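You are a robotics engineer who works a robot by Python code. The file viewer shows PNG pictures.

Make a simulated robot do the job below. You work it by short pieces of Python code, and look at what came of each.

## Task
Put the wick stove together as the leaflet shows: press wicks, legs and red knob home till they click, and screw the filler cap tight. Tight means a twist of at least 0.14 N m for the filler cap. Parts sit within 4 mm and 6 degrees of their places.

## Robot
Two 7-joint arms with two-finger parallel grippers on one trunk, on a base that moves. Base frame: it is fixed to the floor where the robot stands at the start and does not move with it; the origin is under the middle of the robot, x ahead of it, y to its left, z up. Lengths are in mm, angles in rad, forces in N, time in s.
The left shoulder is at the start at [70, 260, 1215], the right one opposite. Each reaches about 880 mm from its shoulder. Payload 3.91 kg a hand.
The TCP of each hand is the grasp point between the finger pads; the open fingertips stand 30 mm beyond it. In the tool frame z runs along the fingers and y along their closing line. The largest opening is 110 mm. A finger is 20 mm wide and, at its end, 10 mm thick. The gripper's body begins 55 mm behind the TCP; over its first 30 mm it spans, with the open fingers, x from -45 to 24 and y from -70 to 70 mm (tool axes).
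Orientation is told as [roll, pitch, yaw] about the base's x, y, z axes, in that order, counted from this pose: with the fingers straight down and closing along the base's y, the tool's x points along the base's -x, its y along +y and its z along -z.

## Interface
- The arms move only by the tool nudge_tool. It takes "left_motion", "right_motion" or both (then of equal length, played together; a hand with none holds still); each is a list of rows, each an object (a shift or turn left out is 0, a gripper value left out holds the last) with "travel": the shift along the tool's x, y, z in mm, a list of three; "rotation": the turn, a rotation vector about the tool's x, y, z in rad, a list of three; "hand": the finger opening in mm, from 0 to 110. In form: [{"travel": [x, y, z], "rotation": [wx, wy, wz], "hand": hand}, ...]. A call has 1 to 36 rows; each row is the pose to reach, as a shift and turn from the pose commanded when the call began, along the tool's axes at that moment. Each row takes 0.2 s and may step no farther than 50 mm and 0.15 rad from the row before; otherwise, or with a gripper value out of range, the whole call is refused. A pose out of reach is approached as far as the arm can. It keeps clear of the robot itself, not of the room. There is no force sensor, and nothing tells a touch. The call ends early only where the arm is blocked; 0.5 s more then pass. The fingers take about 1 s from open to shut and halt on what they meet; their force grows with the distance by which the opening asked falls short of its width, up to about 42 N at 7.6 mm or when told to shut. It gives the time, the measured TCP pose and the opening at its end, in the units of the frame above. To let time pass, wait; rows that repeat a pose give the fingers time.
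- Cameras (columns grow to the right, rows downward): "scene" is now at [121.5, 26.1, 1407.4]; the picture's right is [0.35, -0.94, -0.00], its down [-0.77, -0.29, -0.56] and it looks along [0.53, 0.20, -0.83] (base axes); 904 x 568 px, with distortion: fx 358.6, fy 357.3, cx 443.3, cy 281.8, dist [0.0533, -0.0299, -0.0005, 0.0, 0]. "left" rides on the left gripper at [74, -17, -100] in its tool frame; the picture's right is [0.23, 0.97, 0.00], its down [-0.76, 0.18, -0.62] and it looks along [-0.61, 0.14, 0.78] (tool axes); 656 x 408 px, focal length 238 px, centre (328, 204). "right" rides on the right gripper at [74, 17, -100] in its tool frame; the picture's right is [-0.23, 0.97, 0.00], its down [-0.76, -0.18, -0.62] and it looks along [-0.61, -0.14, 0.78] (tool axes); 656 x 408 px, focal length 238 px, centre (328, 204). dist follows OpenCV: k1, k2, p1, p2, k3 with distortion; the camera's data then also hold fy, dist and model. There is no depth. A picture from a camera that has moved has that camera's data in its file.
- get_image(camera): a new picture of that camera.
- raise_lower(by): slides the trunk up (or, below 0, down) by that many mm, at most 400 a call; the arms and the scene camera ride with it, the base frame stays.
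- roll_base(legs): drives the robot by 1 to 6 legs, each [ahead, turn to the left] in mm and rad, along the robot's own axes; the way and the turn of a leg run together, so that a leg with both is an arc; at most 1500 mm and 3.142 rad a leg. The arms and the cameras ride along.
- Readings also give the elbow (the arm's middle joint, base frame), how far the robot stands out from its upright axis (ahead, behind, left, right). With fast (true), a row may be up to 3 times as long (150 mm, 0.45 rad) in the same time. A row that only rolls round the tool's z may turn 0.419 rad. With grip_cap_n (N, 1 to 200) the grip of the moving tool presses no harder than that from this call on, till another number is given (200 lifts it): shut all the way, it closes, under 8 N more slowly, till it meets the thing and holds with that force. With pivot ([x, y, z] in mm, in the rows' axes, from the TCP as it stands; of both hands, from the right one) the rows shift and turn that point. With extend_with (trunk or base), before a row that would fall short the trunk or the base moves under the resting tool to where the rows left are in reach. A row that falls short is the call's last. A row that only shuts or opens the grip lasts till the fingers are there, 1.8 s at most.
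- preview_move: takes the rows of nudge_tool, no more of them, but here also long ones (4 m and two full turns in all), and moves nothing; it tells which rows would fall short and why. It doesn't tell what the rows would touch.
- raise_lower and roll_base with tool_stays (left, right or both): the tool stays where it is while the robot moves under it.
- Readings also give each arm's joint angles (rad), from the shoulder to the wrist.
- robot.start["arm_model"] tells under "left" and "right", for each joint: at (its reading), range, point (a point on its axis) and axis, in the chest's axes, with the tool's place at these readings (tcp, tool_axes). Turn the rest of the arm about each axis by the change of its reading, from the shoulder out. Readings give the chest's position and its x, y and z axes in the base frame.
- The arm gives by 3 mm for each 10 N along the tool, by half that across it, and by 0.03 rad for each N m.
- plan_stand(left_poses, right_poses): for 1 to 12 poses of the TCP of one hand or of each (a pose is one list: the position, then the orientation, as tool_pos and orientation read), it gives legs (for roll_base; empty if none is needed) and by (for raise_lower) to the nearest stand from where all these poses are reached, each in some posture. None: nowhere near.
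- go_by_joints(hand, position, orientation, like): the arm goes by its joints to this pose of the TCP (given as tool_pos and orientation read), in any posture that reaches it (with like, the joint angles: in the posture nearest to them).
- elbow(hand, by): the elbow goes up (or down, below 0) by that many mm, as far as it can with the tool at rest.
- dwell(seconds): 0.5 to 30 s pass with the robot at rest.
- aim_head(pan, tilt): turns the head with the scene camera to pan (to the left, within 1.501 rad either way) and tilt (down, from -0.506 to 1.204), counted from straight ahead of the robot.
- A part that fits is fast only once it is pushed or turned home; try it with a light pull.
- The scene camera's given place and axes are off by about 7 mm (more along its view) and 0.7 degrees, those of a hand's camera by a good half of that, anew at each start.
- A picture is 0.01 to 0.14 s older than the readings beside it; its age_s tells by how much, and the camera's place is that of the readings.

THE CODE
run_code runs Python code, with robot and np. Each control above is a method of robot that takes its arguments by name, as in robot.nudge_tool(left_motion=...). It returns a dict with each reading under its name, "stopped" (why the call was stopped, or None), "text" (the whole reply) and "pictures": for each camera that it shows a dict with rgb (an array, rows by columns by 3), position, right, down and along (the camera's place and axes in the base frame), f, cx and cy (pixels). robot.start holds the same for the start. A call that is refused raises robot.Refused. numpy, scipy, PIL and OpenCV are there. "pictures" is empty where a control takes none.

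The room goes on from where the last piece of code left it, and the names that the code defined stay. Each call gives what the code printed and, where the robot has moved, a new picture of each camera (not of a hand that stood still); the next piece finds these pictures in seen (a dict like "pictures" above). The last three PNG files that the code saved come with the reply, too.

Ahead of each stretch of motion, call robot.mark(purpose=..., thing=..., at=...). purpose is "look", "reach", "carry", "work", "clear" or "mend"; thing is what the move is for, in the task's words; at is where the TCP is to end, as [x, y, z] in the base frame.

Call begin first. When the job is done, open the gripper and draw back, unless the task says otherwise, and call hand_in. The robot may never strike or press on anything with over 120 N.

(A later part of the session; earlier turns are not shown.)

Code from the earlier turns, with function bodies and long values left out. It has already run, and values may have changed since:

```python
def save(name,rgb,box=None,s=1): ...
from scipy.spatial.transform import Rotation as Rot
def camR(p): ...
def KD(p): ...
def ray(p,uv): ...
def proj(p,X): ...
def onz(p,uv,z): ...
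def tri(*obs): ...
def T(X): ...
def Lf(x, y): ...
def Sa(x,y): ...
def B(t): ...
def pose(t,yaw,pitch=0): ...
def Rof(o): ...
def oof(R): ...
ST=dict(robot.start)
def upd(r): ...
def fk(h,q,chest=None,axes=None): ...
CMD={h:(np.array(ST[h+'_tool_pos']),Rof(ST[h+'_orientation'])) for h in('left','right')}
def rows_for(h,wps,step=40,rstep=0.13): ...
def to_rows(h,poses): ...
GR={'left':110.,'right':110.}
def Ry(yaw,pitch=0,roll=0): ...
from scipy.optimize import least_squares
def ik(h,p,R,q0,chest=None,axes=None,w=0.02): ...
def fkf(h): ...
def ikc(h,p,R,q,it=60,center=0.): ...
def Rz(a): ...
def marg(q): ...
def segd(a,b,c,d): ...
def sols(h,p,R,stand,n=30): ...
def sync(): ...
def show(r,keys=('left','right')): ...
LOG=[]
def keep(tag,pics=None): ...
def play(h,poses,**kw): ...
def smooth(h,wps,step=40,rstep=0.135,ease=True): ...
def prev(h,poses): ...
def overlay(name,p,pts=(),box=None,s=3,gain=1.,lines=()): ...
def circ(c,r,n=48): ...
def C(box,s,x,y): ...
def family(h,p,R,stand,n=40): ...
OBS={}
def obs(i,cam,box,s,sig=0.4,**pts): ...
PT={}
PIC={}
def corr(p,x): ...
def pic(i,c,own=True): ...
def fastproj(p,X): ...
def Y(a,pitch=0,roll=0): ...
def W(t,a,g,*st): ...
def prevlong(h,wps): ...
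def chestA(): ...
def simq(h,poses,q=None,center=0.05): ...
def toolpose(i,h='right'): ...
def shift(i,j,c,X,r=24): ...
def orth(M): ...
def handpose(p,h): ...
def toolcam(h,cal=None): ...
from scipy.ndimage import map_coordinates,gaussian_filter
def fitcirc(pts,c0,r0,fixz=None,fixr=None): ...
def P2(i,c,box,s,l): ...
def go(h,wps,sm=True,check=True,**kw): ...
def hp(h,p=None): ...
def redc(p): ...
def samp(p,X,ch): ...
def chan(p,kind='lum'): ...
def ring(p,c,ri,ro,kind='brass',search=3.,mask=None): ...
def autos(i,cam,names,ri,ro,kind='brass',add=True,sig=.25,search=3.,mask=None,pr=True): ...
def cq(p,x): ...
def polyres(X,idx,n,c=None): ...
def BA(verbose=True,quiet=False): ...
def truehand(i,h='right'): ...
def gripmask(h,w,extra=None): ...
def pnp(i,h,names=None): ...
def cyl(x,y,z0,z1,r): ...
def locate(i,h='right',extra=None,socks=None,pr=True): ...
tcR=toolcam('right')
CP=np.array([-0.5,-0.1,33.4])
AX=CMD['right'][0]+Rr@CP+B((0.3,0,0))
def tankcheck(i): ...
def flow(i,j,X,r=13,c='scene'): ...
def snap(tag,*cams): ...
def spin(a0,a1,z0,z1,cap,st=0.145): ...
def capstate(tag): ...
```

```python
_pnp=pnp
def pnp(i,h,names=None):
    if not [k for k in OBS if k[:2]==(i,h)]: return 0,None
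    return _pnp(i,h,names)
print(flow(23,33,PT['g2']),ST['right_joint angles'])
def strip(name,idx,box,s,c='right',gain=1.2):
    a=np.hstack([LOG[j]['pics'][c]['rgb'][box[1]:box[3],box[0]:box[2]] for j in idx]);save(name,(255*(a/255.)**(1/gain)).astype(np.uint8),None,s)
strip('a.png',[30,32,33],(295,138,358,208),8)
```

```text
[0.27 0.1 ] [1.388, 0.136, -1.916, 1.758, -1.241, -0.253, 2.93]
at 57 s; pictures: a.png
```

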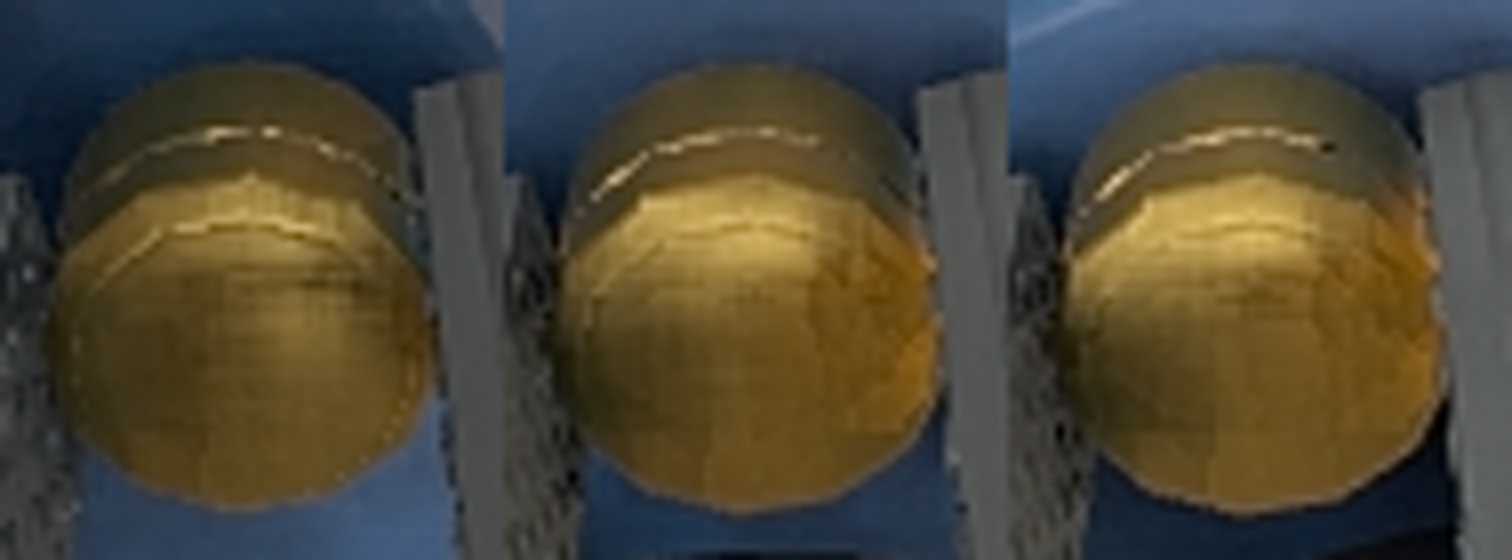

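```python
def rawplay(h,rows,endpose,**kw):
    r=upd(robot.nudge_tool(**{h+'_motion':rows},**kw))
    if r['stopped'] is None: CMD[h]=endpose
    else: print('STOPPED',r['stopped'])
    GR[h]=rows[-1]['hand'];print(h,T(np.array(r[h+'_tool_pos'])),r[h+'_orientation'],r[h+'_grip_width'],r[h+'_joint angles'],r['clock']);return r
def regrip(a0,da,z):
    p0,Rc=CMD['right'];p1=np.r_[AX[:2],z];tr=[float(x) for x in Rc.T@(p1-p0)]
    n=int(np.ceil(da/0.4));rows=[dict(travel=tr,rotation=[0,0,0],hand=38.),dict(travel=tr,rotation=[0,0,-0.03],hand=38.)]
    rows+=[dict(travel=tr,rotation=[0,0,-float(x)],hand=38.) for x in np.linspace(0.03,da,n+1)[1:]]
    return rawplay('right',rows,(p1,Y(a0+da)))
AX=AX+B((0.2,0.2,0))
r=regrip(0.25,7*np.pi/6,917.0);a=0.25+7*np.pi/6
CP=np.array([0,0,33.4])
r=play('right',[(CMD['right'][0],Y(a),0)],grip_cap_n=12)
i=capstate('cap regrip')
```

```text
right [567.52 -81.06 915.8 ] [0.002, 0.001, -2.138] 37.8 [1.559, 0.044, -2.199, 1.791, -0.958, -0.141, -0.641] 59.9
right T [568.31 -80.73 916.  ] err [ 0.73 -0.88 -1.  ] rot [-3.   -2.83  5.  ] w 28.1 t 61.3
log 34 hand by cam [567.25 -81.01 917.3 ] d [-0.33 -1.17  0.3 ] rot [-3.36 -0.56  3.33]
located (4, 0.15) [-0.74  0.14  0.14 -0.46  0.19 -0.1 ] hand [566.67 -80.53 917.31] true-cmd [-0.91 -0.68  0.31] rot [-3.67 -0.2   3.53]
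cap-neck [-0.81 -0.61 -9.19] g2 [0.08 0.04] q7 -0.641
at 61 s; pictures: scene, right, a.png
```

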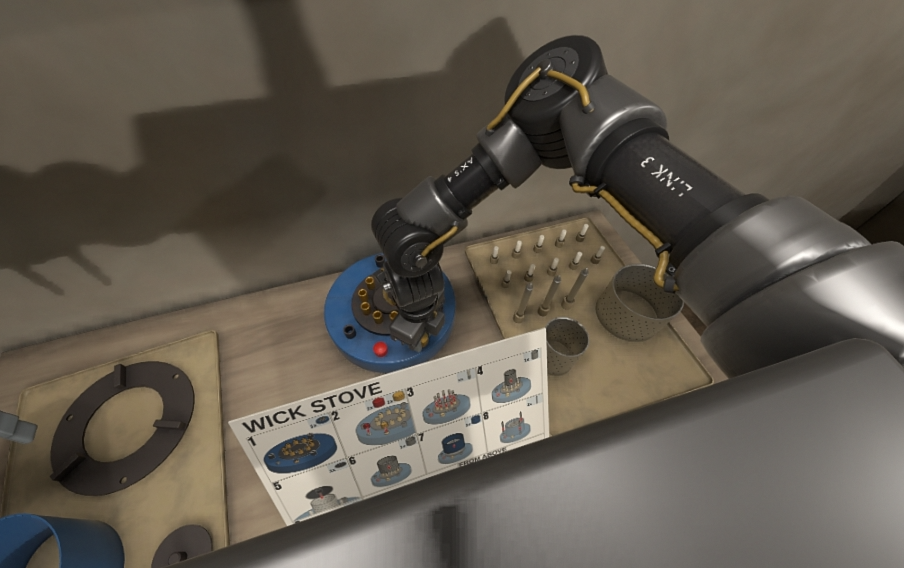

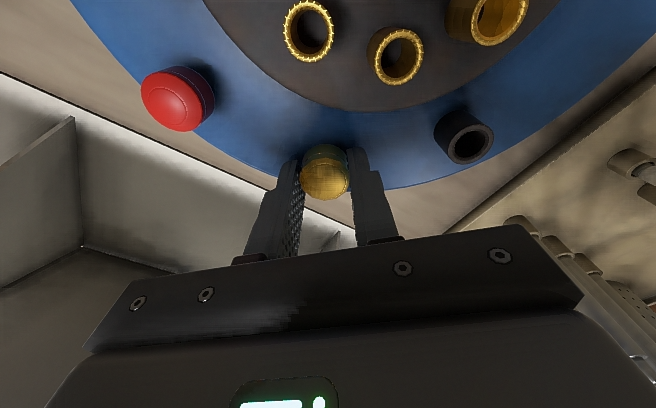

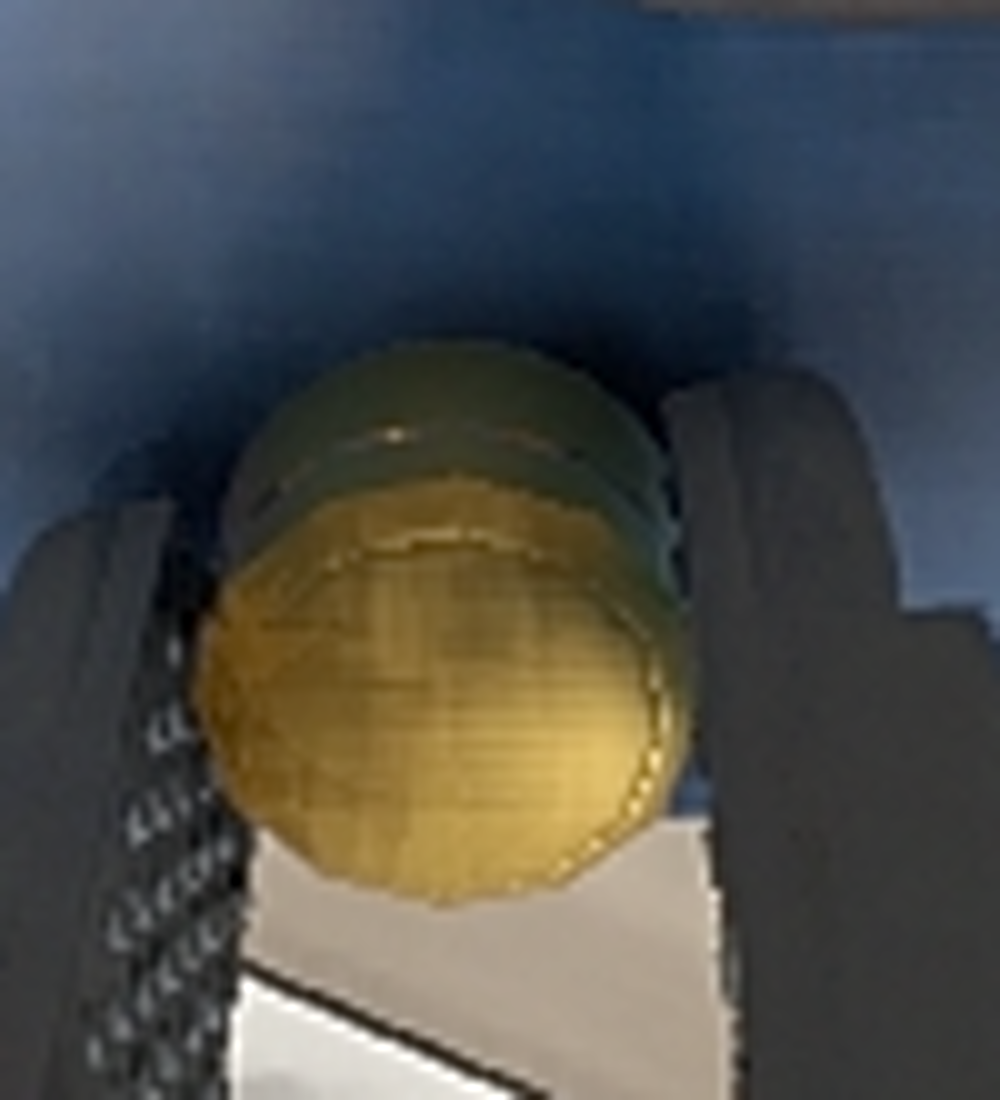

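```python
CP=np.array([0.6,0,33.5]);AX=CMD['right'][0]+Y(a)@CP+B((-0.5,-0.3,0));zc=917.0;idx=[34]
def capstep(da,cap,dz):
    global a,zc
    r=spin(a,a-da,zc,zc-dz,cap);a-=da;zc-=dz;i=capstate('cap');idx.append(i)
    t,Rh=truehand(i);e=Rot.from_matrix(Rh@CMD['right'][1].T).as_rotvec()[2]*1000;f=np.linalg.norm(flow(23,i,PT['g2']));print('== yaw',round(a,2),'lag',round(e,1),'tank',round(f,2),'z',round(t[2],2));return e,f
for k in range(3):
    e,f=capstep(0.35,12,1.3 if k==0 else 0.2)
    if e>6.5 or f>1: break
strip('a.png',idx[-4:],(295,138,358,208),6)
```

```text
right T [568.1  -80.78 915.9 ] err [ 1.13 -0.81  0.2 ] rot [-0.99 -2.   -5.01] w 28.1 t 62.5
log 35 hand by cam [566.5  -79.88 916.45] d [-0.47  0.09  0.75] rot [ 0.21  2.01 -5.51]
located (3, 0.61) [-0.41  0.63 -0.46  0.22  3.73 -2.55] hand [566.33 -79.96 917.18] true-cmd [-0.64  0.01  1.48] rot [-1.03  1.52 -1.2 ]
cap-neck [-0.66  0.29 -9.41] g2 [0.19 0.11] q7 -0.305
== yaw 3.57 lag -1.2 tank 0.22 z 917.18
right T [567.85 -80.52 915.7 ] err [ 0.93 -0.75  0.2 ] rot [-0.37 -2.2  -4.01] w 28.1 t 63.6
log 36 hand by cam [566.53 -79.61 917.49] d [-0.39  0.16  1.99] rot [ 0.93 -1.59 -6.17]
located (5, 0.23) [ 0.18 -0.17  0.49 -0.12  1.53  0.31] hand [566.3  -79.94 917.01] true-cmd [-0.62 -0.17  1.51] rot [-0.42 -1.26 -5.45]
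cap-neck [-0.55  0.13 -9.59] g2 [ 0.03 -0.03] q7 0.035
== yaw 3.22 lag -5.5 tank 0.04 z 917.01
right T [568.89 -78.19 916.3 ] err [1.95 1.37 1.  ] rot [-1.16 -2.94 -3.19] w 28.1 t 64.7
log 37 hand by cam [564.75 -79.07 917.16] d [-2.19  0.49  1.86] rot [-1.4  -1.31 -0.81]
located (5, 0.23) [-0.68 -1.42 -0.68  0.48  2.33 -3.89] hand [566.33 -79.47 916.77] true-cmd [-0.61  0.09  1.47] rot [-1.12 -2.05  3.68]
cap-neck [-0.51  0.37 -9.82] g2 [ 0.09 -0.02] q7 0.365
== yaw 2.87 lag 3.7 tank 0.09 z 916.77
at 65 s; pictures: scene, right, a.png
```

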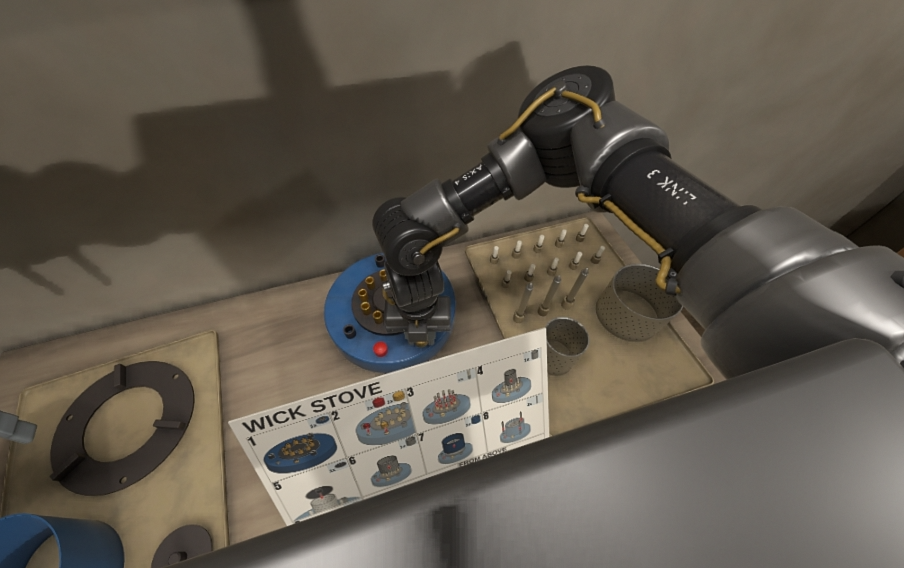

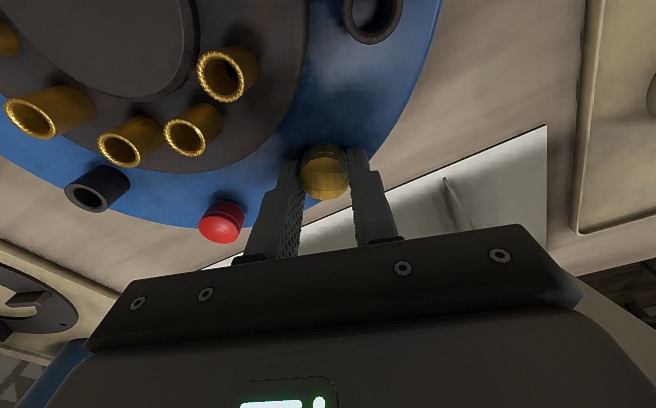

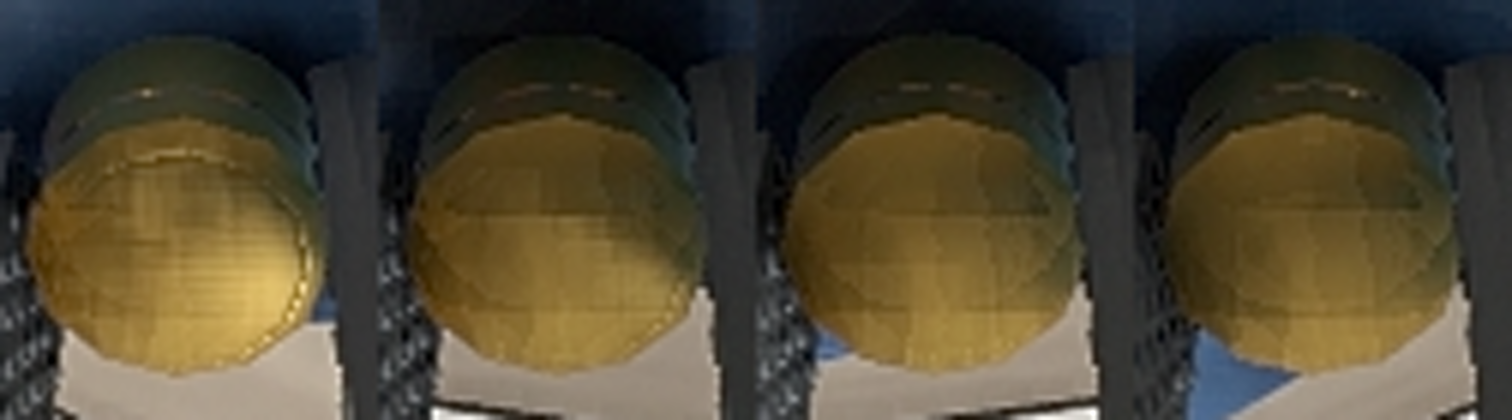

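```python
def facet(i,c=(0.7,0,16.2)):
    p=dict(tcR);rgb=LOG[i]['pics']['right']['rgb'].astype(float);ch=np.log(gaussian_filter(rgb[...,0]+rgb[...,1]*.5,.5)+8)
    an=np.radians(np.arange(-42,70,2.));D=np.c_[np.cos(an),np.sin(an),0*an];rr=np.arange(13.2,15.8,.04)
    v,u=samp(p,np.array(c)+D[:,None]*rr[None,:,None],ch);g=np.clip(-np.gradient(gaussian_filter(v,(0,3),mode='nearest'),axis=1),0,None);g=np.clip(g-.5*g.max(1,keepdims=True),0,None)+1e-9
    e=(g@rr)/g.sum(1);M=np.c_[np.ones(len(an)),np.cos(an),np.sin(an),np.cos(12*an),np.sin(12*an)]
    x=least_squares(lambda x:M@x-e,np.r_[14.4,0,0,0,0],loss='cauchy',f_scale=.15).x
    return round(float(np.arctan2(x[4],x[3])/12),3),round(float(np.hypot(x[3],x[4])),2)
print([facet(j) for j in idx]);f0=np.mean([facet(j)[0] for j in idx])
for k in range(4):
    e,f=capstep(0.35,12,0.2);fc=facet(idx[-1]);print('facet',fc)
    if e>9 or f>1 or abs(fc[0]-f0)>0.04: break
strip('a.png',idx[-4:],(295,138,358,208),6)
```

```text
[(-0.254, 0.16), (-0.26, 0.22), (0.246, 0.21), (0.229, 0.21)]
right T [569.06 -77.92 916.2 ] err [2.03 1.45 1.1 ] rot [-2.88 -4.2  -5.19] w 28.1 t 65.8
log 38 hand by cam [567.05 -78.77 917.49] d [0.02 0.6  2.39] rot [-2.02 -1.96 -4.52]
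located (7, 0.19) [ 0.08 -0.18  0.56 -0.32  4.92 -2.  ] hand [566.38 -79.03 916.95] true-cmd [-0.65  0.34  1.85] rot [-3.5   0.2   0.11]
cap-neck [-0.63  0.55 -9.64] g2 [-0.07 -0.  ] q7 0.7
== yaw 2.52 lag 0.1 tank 0.07 z 916.95
facet (0.24, 0.21)
at 66 s; pictures: scene, right, a.png
```

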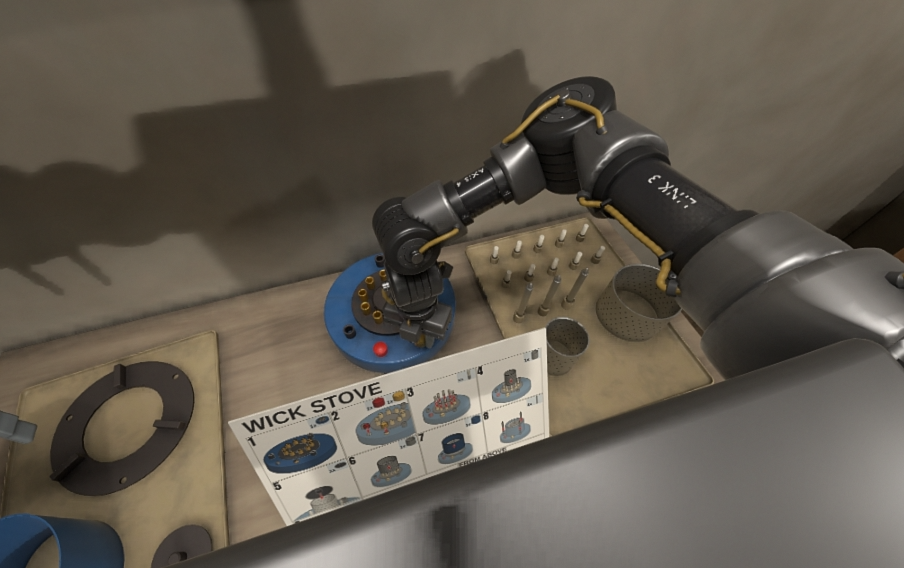

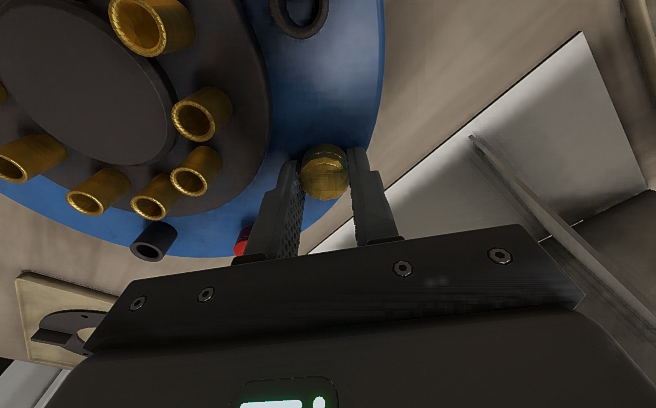

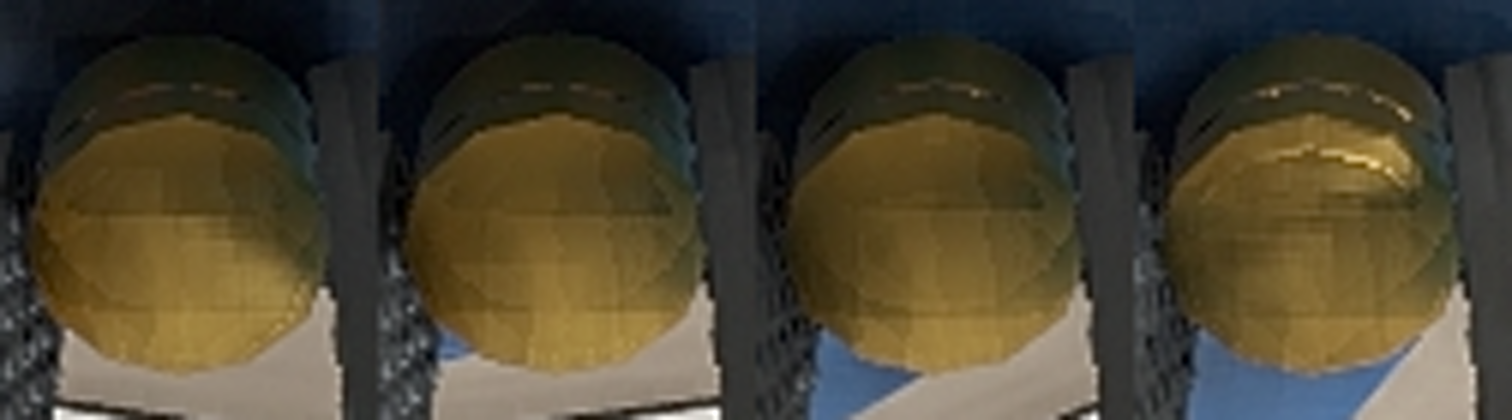

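```python
wrap=lambda x:(x+np.pi/12)%(np.pi/6)-np.pi/12
f0=0.245
for k in range(4):
    e,f=capstep(0.35,12,0.2);fc=facet(idx[-1]);print('facet',fc,wrap(fc[0]-f0))
    if e>9 or f>1 or abs(wrap(fc[0]-f0))>0.04: break
strip('a.png',idx[-4:],(295,138,358,208),6)
```

```text
right T [569.03 -78.94 916.2 ] err [1.85 0.28 1.3 ] rot [-1.96 -5.02 -2.19] w 28.1 t 66.9
log 39 hand by cam [566.26 -78.55 916.11] d [-0.93  0.68  1.21] rot [-2.81 -3.43 -1.07]
located (9, 0.18) [-1.13  0.24 -0.56  1.23  5.84 -6.86] hand [566.75 -78.64 916.61] true-cmd [-0.43  0.59  1.71] rot [-4.12 -3.62  7.92]
cap-neck [-0.27  0.77 -9.99] g2 [0.26 0.27] q7 1.033
== yaw 2.17 lag 7.9 tank 0.38 z 916.61
facet (0.228, 0.23) -0.016999999999999987
right T [569.25 -78.89 916.1 ] err [1.88 0.25 1.4 ] rot [-3.55 -6.28 -1.18] w 28.1 t 68.0
log 40 hand by cam [567.65 -78.92 916.07] d [0.28 0.22 1.37] rot [-1.69 -3.53 -0.73]
located (7, 0.26) [-0.38  0.73  0.16  0.53  6.06 -7.44] hand [567.3  -78.3  916.36] true-cmd [-0.07  0.84  1.66] rot [-2.29 -3.44  8.87]
cap-neck [  0.08   1.09 -10.24] g2 [ 0.27 -0.47] q7 1.368
== yaw 1.82 lag 8.9 tank 0.54 z 916.36
facet (0.222, 0.2) -0.022999999999999993
right T [568.74 -78.88 914.7 ] err [1.16 0.25 0.2 ] rot [ 0.    0.   -2.19] w 27.9 t 69.0
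log 41 hand by cam [567.48 -78.83 916.56] d [-0.1   0.3   2.06] rot [ 0.36 -1.2  -2.33]
located (6, 0.27) [-0.6   0.47  0.44  0.38  5.12 -9.31] hand [567.69 -78.24 916.48] true-cmd [0.11 0.89 1.98] rot [-0.66 -2.77  8.14]
cap-neck [  0.23   1.18 -10.11] g2 [ 0.1  -0.08] q7 1.724
== yaw 1.47 lag 8.1 tank 0.13 z 916.48
facet (0.244, 0.23) -0.0010000000000000009
right T [569.05 -78.85 914.6 ] err [1.27 0.34 0.3 ] rot [-0.68 -2.92  0.81] w 27.9 t 70.0
log 42 hand by cam [568.59 -78.4  915.09] d [0.81 0.78 0.79] rot [-1.34 -3.41 -0.8 ]
located (2, 0.36) [ 0.18  0.82 -0.48 -0.05  0.44 -1.31] hand [568.63 -77.98 915.97] true-cmd [0.85 1.2  1.67] rot [-1.61 -3.81  0.5 ]
cap-neck [  1.01   1.47 -10.63] g2 [0.01 0.05] q7 2.061
== yaw 1.12 lag 0.5 tank 0.05 z 915.97
facet (0.227, 0.22) -0.017999999999999988
at 70 s; pictures: scene, right, a.png
```

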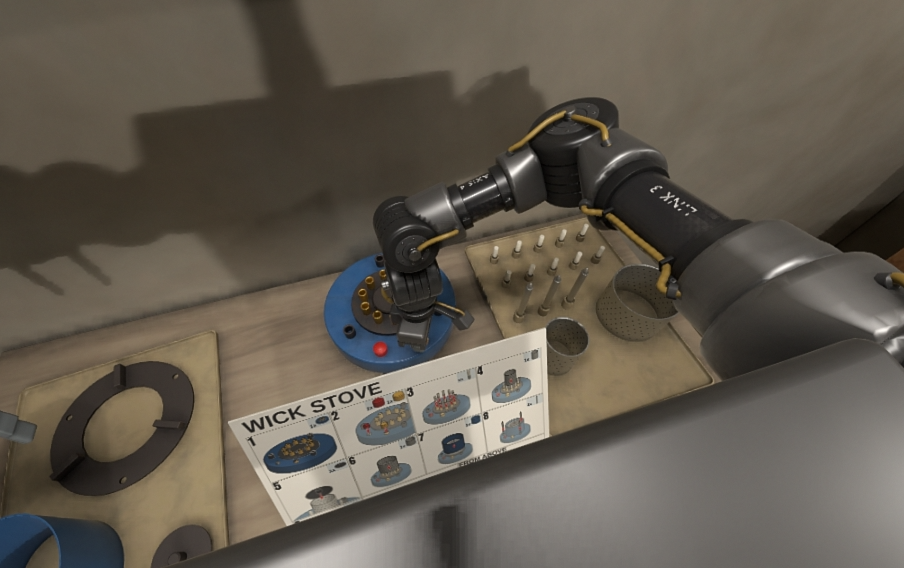

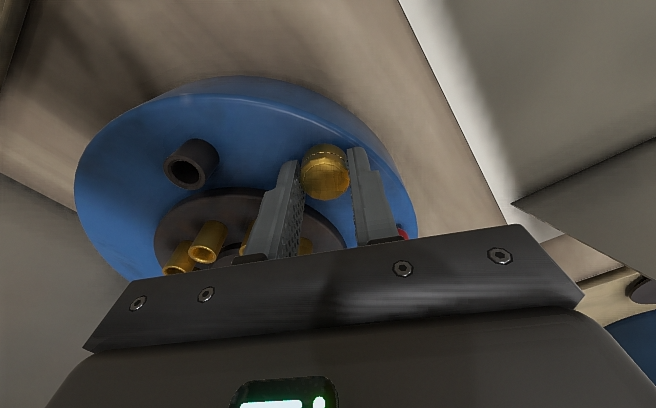

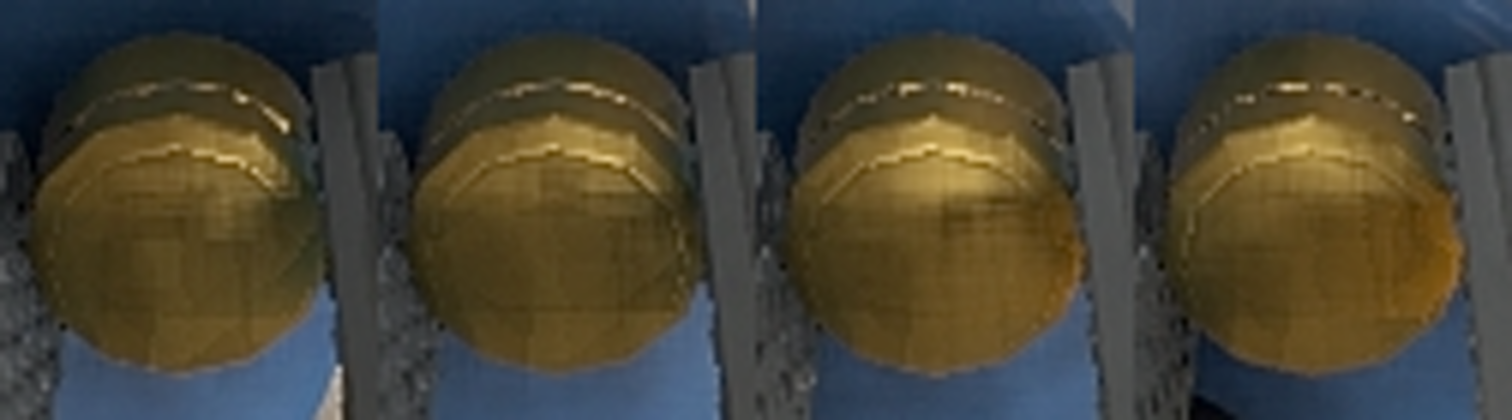

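```python
f0=0.232
for k in range(3):
    e,f=capstep(0.29,12,0.15);fc=facet(idx[-1]);print('facet',fc,wrap(fc[0]-f0))
    if f>1 or abs(wrap(fc[0]-f0))>0.04: break
strip('a.png',idx[-4:],(295,138,358,208),6)
```

```text
right T [569.2  -79.09 914.4 ] err [1.28 0.2  0.25] rot [ 0.75 -2.73  7.81] w 27.9 t 71.0
log 43 hand by cam [568.16 -79.64 915.28] d [ 0.23 -0.35  1.13] rot [ 0.56 -4.04  6.41]
located (1, 0.13) [ 0.56  1.63  0.29 -0.79  0.45 -0.42] hand [569.07 -78.26 916.13] true-cmd [1.14 1.02 1.98] rot [ 1.08 -4.64  7.02]
cap-neck [  1.33   1.38 -10.47] g2 [ 0.22 -0.17] q7 2.353
== yaw 0.83 lag 7.0 tank 0.28 z 916.13
facet (0.233, 0.22) 0.0010000000000000009
right T [568.69 -79.99 915.3 ] err [ 0.65 -0.57  1.3 ] rot [ 0.62 -3.55  0.81] w 28.1 t 72.0
log 44 hand by cam [568.71 -78.38 916.91] d [0.67 1.04 2.91] rot [-0.77 -8.58  0.09]
located (1, 0.05) [ 0.01 -0.5   0.05  0.36  0.02  0.15] hand [568.33 -78.49 916.52] true-cmd [0.3  0.93 2.52] rot [-0.77 -8.21 -0.02]
cap-neck [  0.6    1.22 -10.08] g2 [0.24 0.28] q7 2.635
== yaw 0.54 lag -0.0 tank 0.37 z 916.52
facet (0.216, 0.21) -0.016000000000000014
right T [568.86 -80.14 915.2 ] err [ 0.76 -0.56  1.35] rot [-3.09 -4.95  3.8 ] w 28.3 t 73.0
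log 45 hand by cam [569.14 -79.33 915.82] d [1.04 0.25 1.97] rot [-5.02 -4.35  6.73]
Traceback (most recent call last):
  File "code63", line 4, in <module>
    e,f=capstep(0.29,12,0.15);fc=facet(idx[-1]);print('facet',fc,wrap(fc[0]-f0))
        ~~~~~~~^^^^^^^^^^^^^^
  File "code60", line 5, in capstep
    r=spin(a,a-da,zc,zc-dz,cap);a-=da;zc-=dz;i=capstate('cap');idx.append(i)
                                               ~~~~~~~~^^^^^^^
  File "code55", line 3, in capstate
    i=snap(tag,'right','scene');t,Rh=locate(i,extra=cyl(0,0,12,34,15));print('cap-neck',T(t+Rh@CP-PT['neck']),'g2',flow(23,i,PT['g2']),'q7',ST['right_joint angles'][6])
                                     ~~~~~~^^^^^^^^^^^^^^^^^^^^^^^^^^^
  File "code36", line 24, in locate
    if pr: print('located',res,PIC[(i,h)]*[1,1,1,1e3,1e3,1e3],'hand',T(t),'true-cmd',T(t-CMD[h][0]),'rot',T(Rot.from_matrix(Rh@CMD[h][1].T).as_rotvec()*1000))
                               ~~~^^^^^^^
KeyError: (45, 'right')
at 73 s; pictures: scene, right, a.png
```

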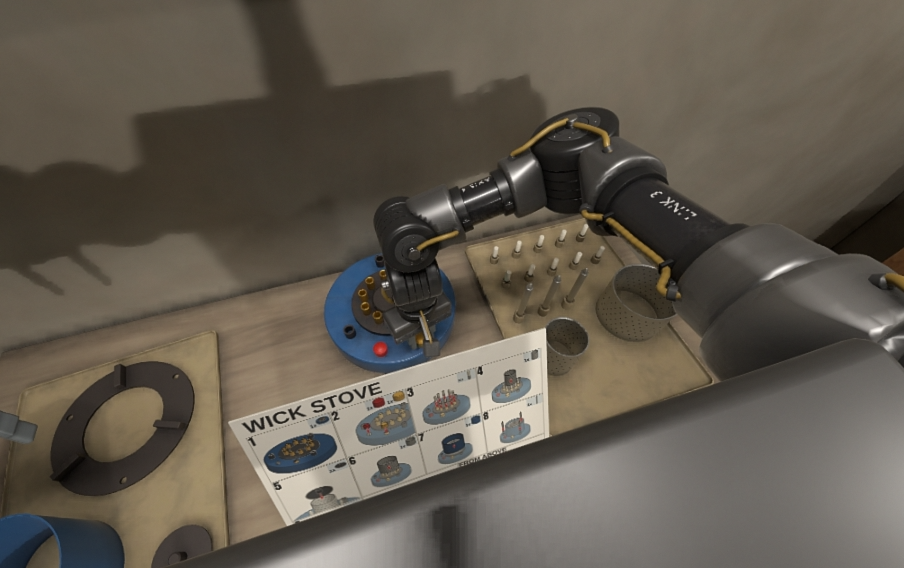

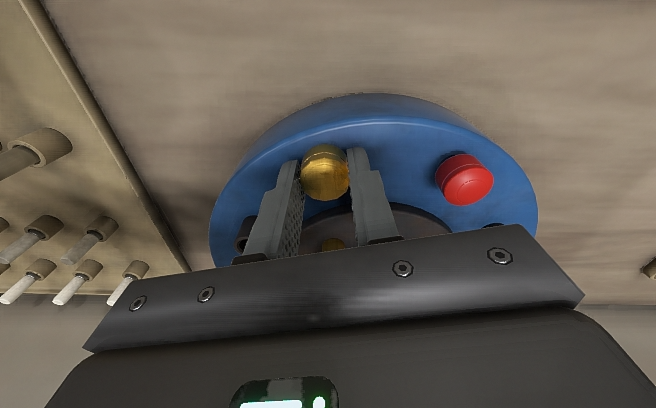

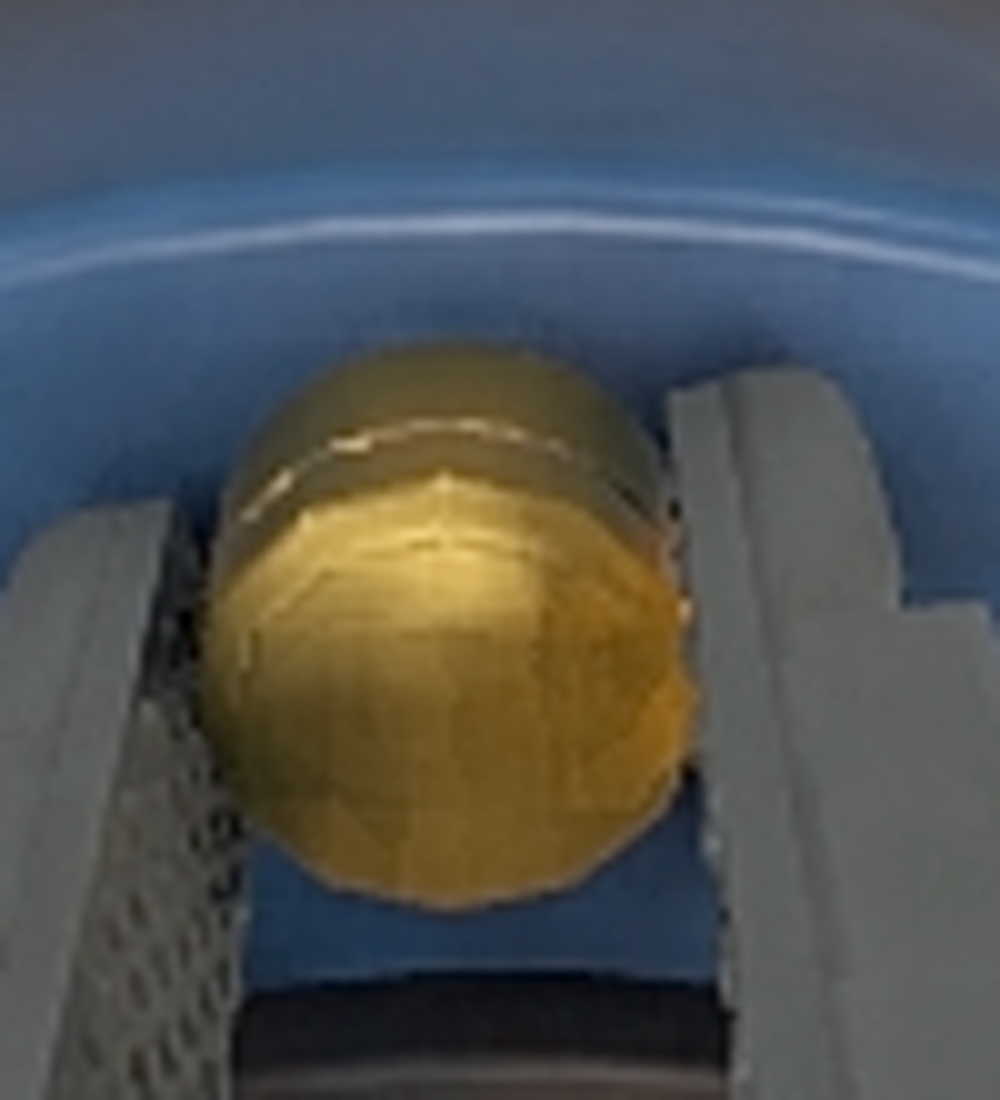

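```python
def pnp(i,h,names=None):
    if not [k for k in OBS if k[:2]==(i,h)]: PIC[(i,h)]=np.zeros(6);return 0,None
    return _pnp(i,h,names)
idx.append(45);print([facet(j) for j in idx[-5:]],flow(23,45,PT['g2']),a,zc,ST['right_joint angles'])
strip('a.png',idx[-4:],(295,138,358,208),6)
strip('b.png',[33,45],(190,80,550,260),2)
```

```text
[(0.244, 0.23), (0.227, 0.22), (0.233, 0.22), (0.216, 0.21), (0.21, 0.18)] [ 0.17 -0.  ] 0.24519142918809106 913.8499999999998 [1.347, 0.143, -1.862, 1.737, -1.292, -0.274, 2.909]
at 73 s; pictures: a.png, b.png
```

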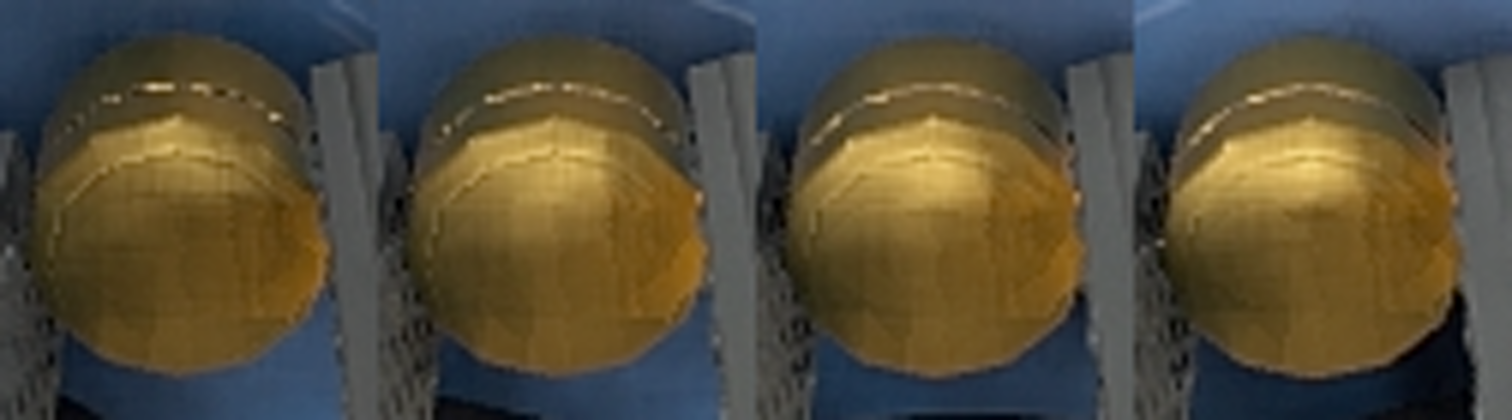

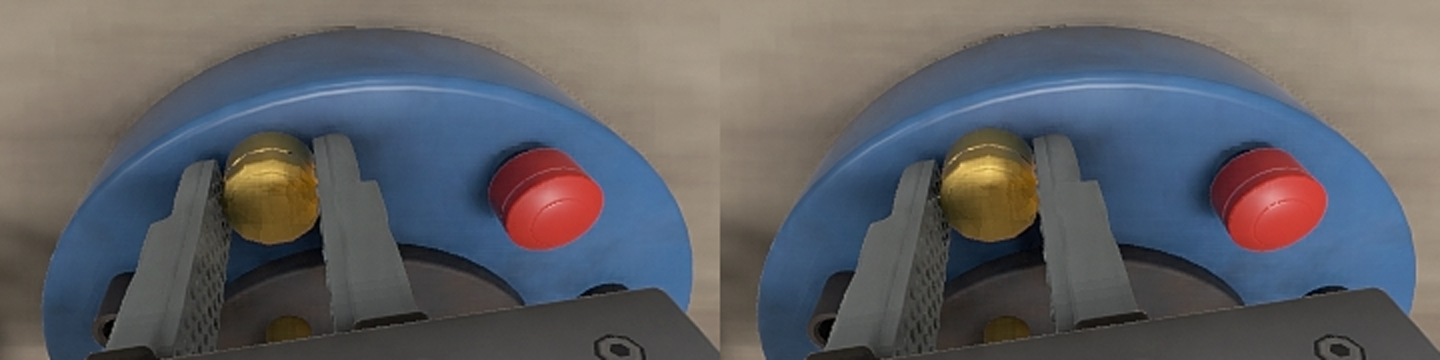

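```python
AX=AX+B((0.4,0.2,0))
r=regrip(a,5*np.pi/6,916.3);a=a+5*np.pi/6;zc=916.3
r=play('right',[(CMD['right'][0],Y(a),0)],grip_cap_n=12)
CP=np.array([0,0,33.5]);i=capstate('cap regrip2');idx=[i];print(facet(i),facet(i,(0,0,16.2)))
t,Rh=truehand(i);print(Rh.T@(PT['neck']-t))
```

```text
right [567.14 -80.05 915.6 ] [0.001, 0.003, 3.089] 38.2 [1.553, 0.044, -2.199, 1.785, -0.956, -0.145, 0.408] 75.5
right T [567.32 -79.68 916.1 ] err [-0.59 -0.16 -0.2 ] rot [-1.    0.05  4.81] w 27.9 t 76.7
log 46 hand by cam [566.88 -79.58 917.7 ] d [-1.03 -0.05  1.4 ] rot [-2.35  1.28  4.95]
located (6, 0.33) [ 0.34 -0.11  0.51 -0.41 -0.91  0.96] hand [566.53 -79.66 917.26] true-cmd [-1.38 -0.13  0.96] rot [-2.06  1.59  3.63]
cap-neck [-1.01  0.32 -9.34] g2 [0.23 0.05] q7 0.407
(0.217, 0.2) (0.212, 0.17)
[ 1.05  0.06 24.16]
at 77 s; pictures: scene, right, a.png
```

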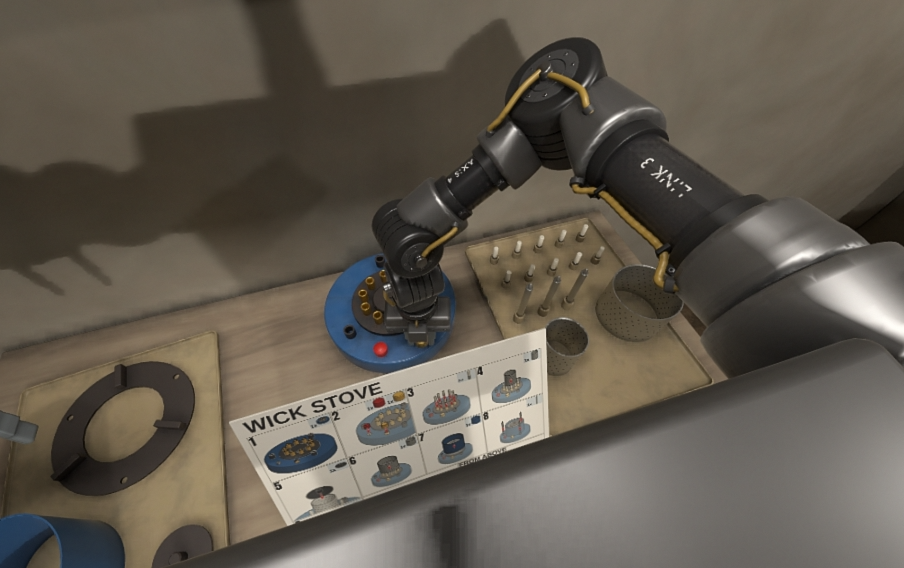

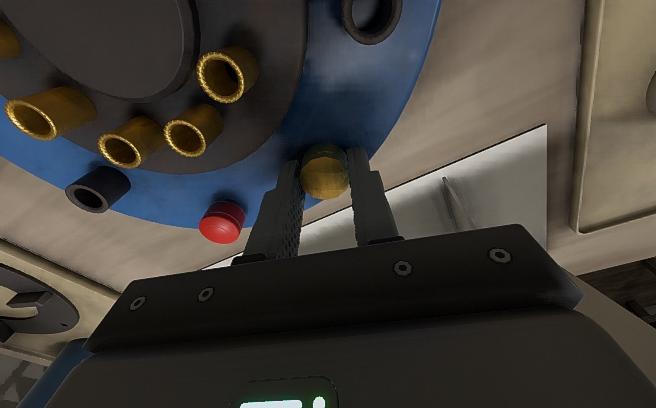

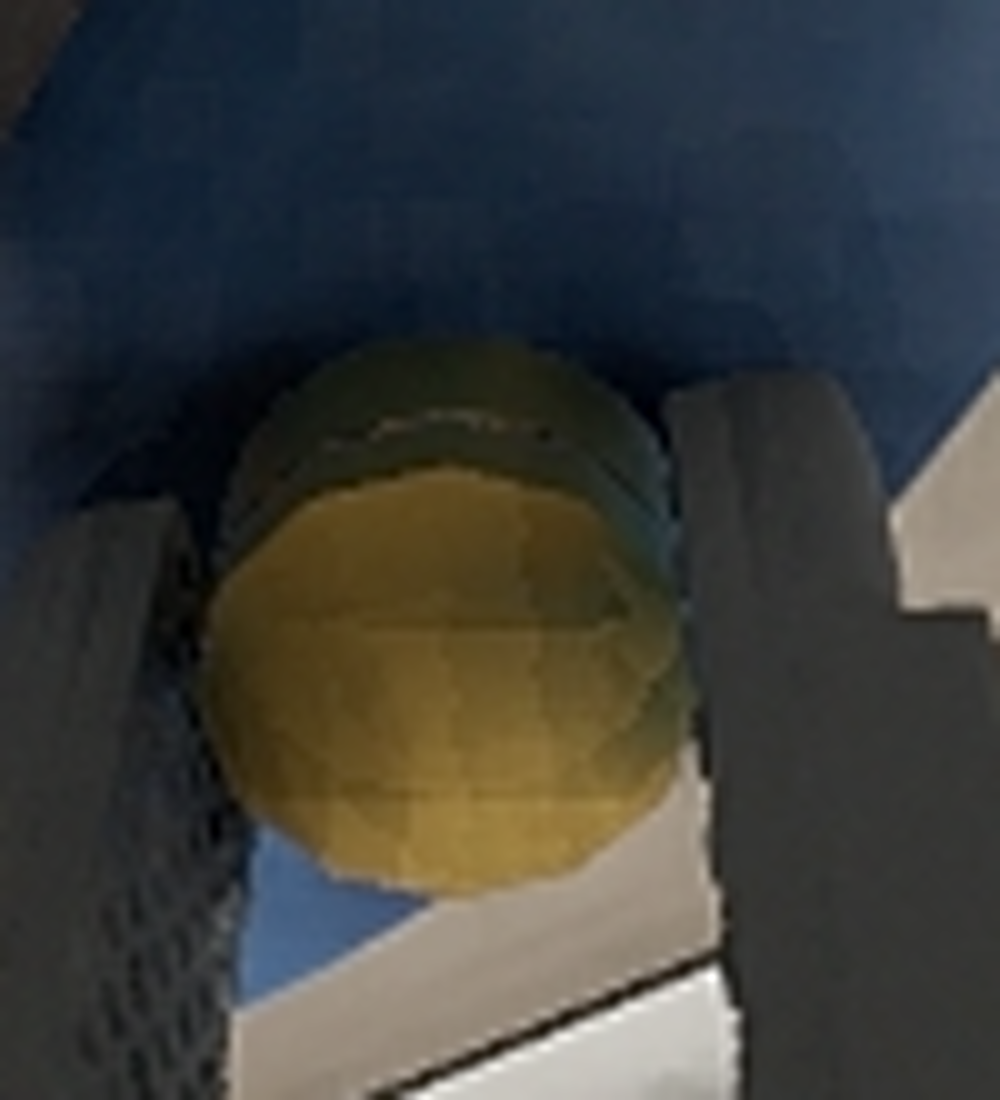

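```python
def capcenter(i):
    p=tcR;rgb=LOG[i]['pics']['right']['rgb'].astype(float);ch=np.log(gaussian_filter(rgb[...,0]+rgb[...,1]*.5,.5)+8);c=np.array([0.3,0,16.2])
    for it in range(3):
        an=np.radians(np.arange(-42,70,2.));D=np.c_[np.cos(an),np.sin(an),0*an];rr=np.arange(13.2,15.8,.04)
        v,u=samp(p,c+D[:,None]*rr[None,:,None],ch);g=np.clip(-np.gradient(gaussian_filter(v,(0,3),mode='nearest'),axis=1),0,None);g=np.clip(g-.5*g.max(1,keepdims=True),0,None)+1e-9
        e=(g@rr)/g.sum(1)-14.4;M=np.c_[np.cos(an),np.sin(an),np.cos(12*an),np.sin(12*an)]
        x=least_squares(lambda x:M@x-e,np.zeros(4),loss='cauchy',f_scale=.15).x;c[:2]+=x[:2]
    uv=fastproj(p,c[None])[0];o,d=ray(pic(i,'right'),uv);s=((PT['neck']-o)[:2]@d[:2])/(d[:2]@d[:2]);return c[:2],T(o+s*d-PT['neck'])
for j in [26,28,30,34,35,36,37,38,39,40,41,42,46]:
    print(j,len([k for k in OBS if k[:2]==(j,'right')]),*capcenter(j),truehand(j)[0][2].round(2))
overlay('a.png',pic(30,'right'),[],(130,70,380,220),6,1.4,[circ(PT['g1']-[0,0,z],10.3) for z in (18,20,22)]+[circ(PT['neck']-[0,0,z],14.2) for z in (11,)])
```

```text
26 5 [-0.79 -0.38] [-0.46  0.36 10.64] 919.42
28 6 [-0.65 -0.37] [0.3  0.29 9.89] 918.14
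30 6 [-0.98 -0.61] [ 0.47 -0.16 10.07] 917.75
34 4 [ 0.33 -0.12] [-0.06  0.11  9.07] 917.31
35 3 [ 0.61 -0.16] [-0.09  0.56  8.83] 917.18
36 5 [ 0.67 -0.19] [0.04 0.22 8.6 ] 917.01
37 5 [ 0.69 -0.17] [0.12 0.21 8.46] 916.77
38 7 [ 0.65 -0.49] [0.3  0.24 9.13] 916.95
39 9 [ 0.63 -0.59] [0.5  0.17 8.93] 916.61
40 7 [ 0.56 -0.78] [ 0.73 -0.02  9.21] 916.36
41 6 [ 0.46 -0.82] [ 0.45 -0.18  9.56] 916.48
42 2 [ 0.34 -0.63] [ 0.17 -0.15 10.  ] 915.97
46 6 [ 0.87 -0.15] [0.09 0.15 8.3 ] 917.26
at 77 s; pictures: a.png
```

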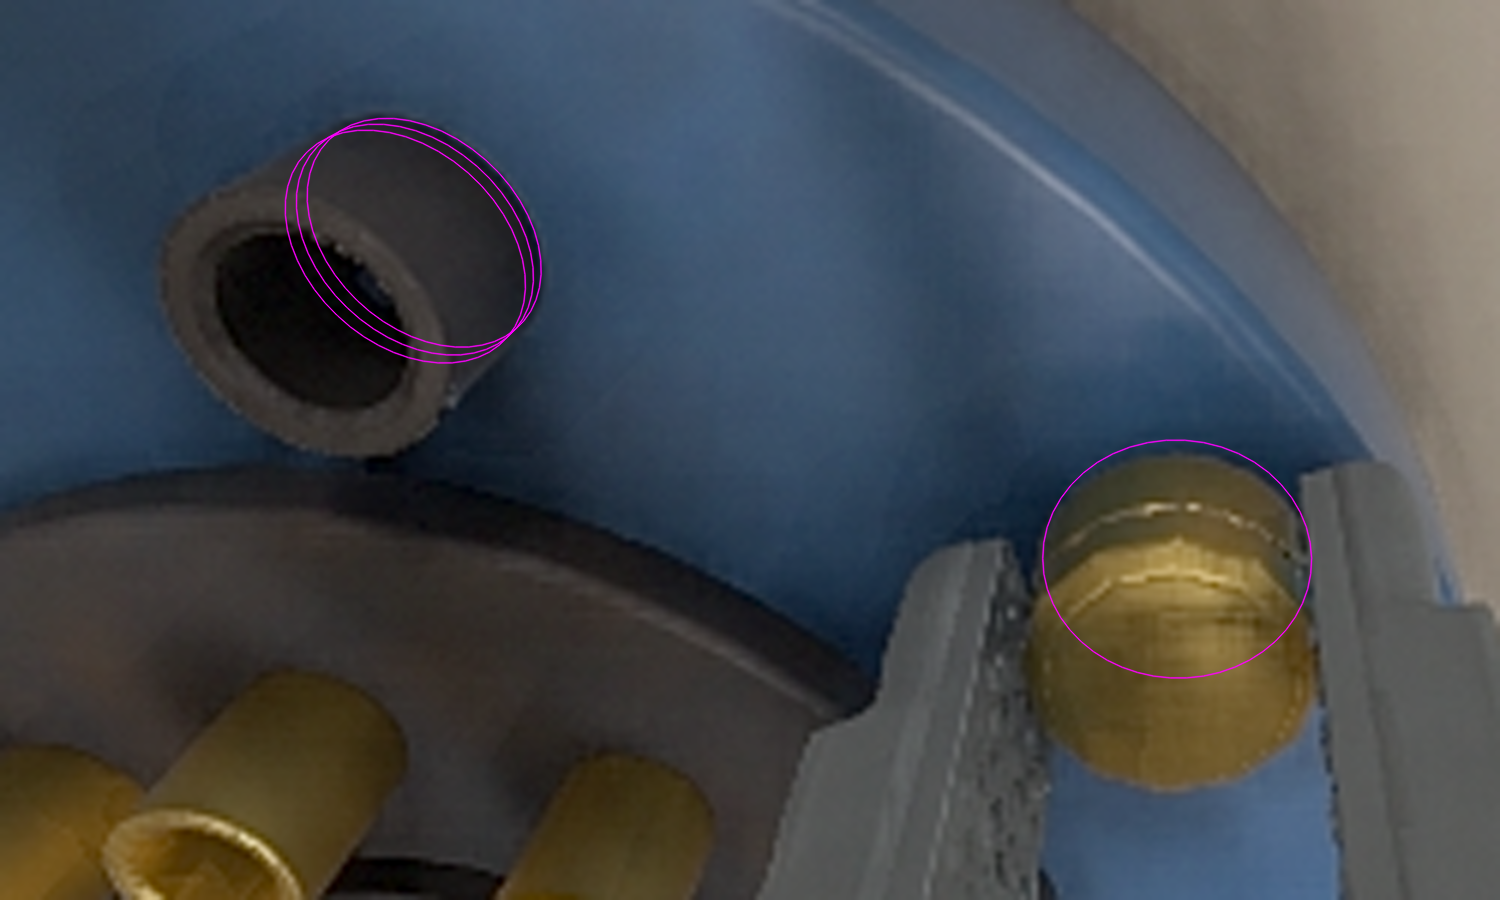

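```python
p0=CMD['right'][0].copy()
robot.mark(purpose='work',thing='filler cap (light pull to check the thread)',at=[float(p0[0]),float(p0[1]),918.5])
r=play('right',[(p0+[0,0,2.2],Y(a),0),(p0+[0,0,2.7],Y(a),0)],grip_cap_n=12)
i=capstate('cap pull');print(capcenter(i),capcenter(46))
```

```text
right T [567.32 -79.68 916.1 ] err [-0.59 -0.16 -2.9 ] rot [-1.    0.05  4.81] w 27.9 t 77.4
log 47 hand by cam [566.81 -79.62 917.66] d [-1.11 -0.09 -1.34] rot [-1.64  1.77  5.09]
located (5, 0.12) [ 0.19 -0.14  0.27  0.34  0.62  0.18] hand [566.65 -79.84 917.33] true-cmd [-1.26 -0.31 -1.67] rot [-2.33  1.76  5.34]
cap-neck [-0.89  0.13 -9.27] g2 [0.11 0.06] q7 0.407
(array([ 0.87, -0.11]), array([0.02, 0.03, 8.06])) (array([ 0.87, -0.15]), array([0.09, 0.15, 8.3 ]))
at 77 s; pictures: scene, a.png
```

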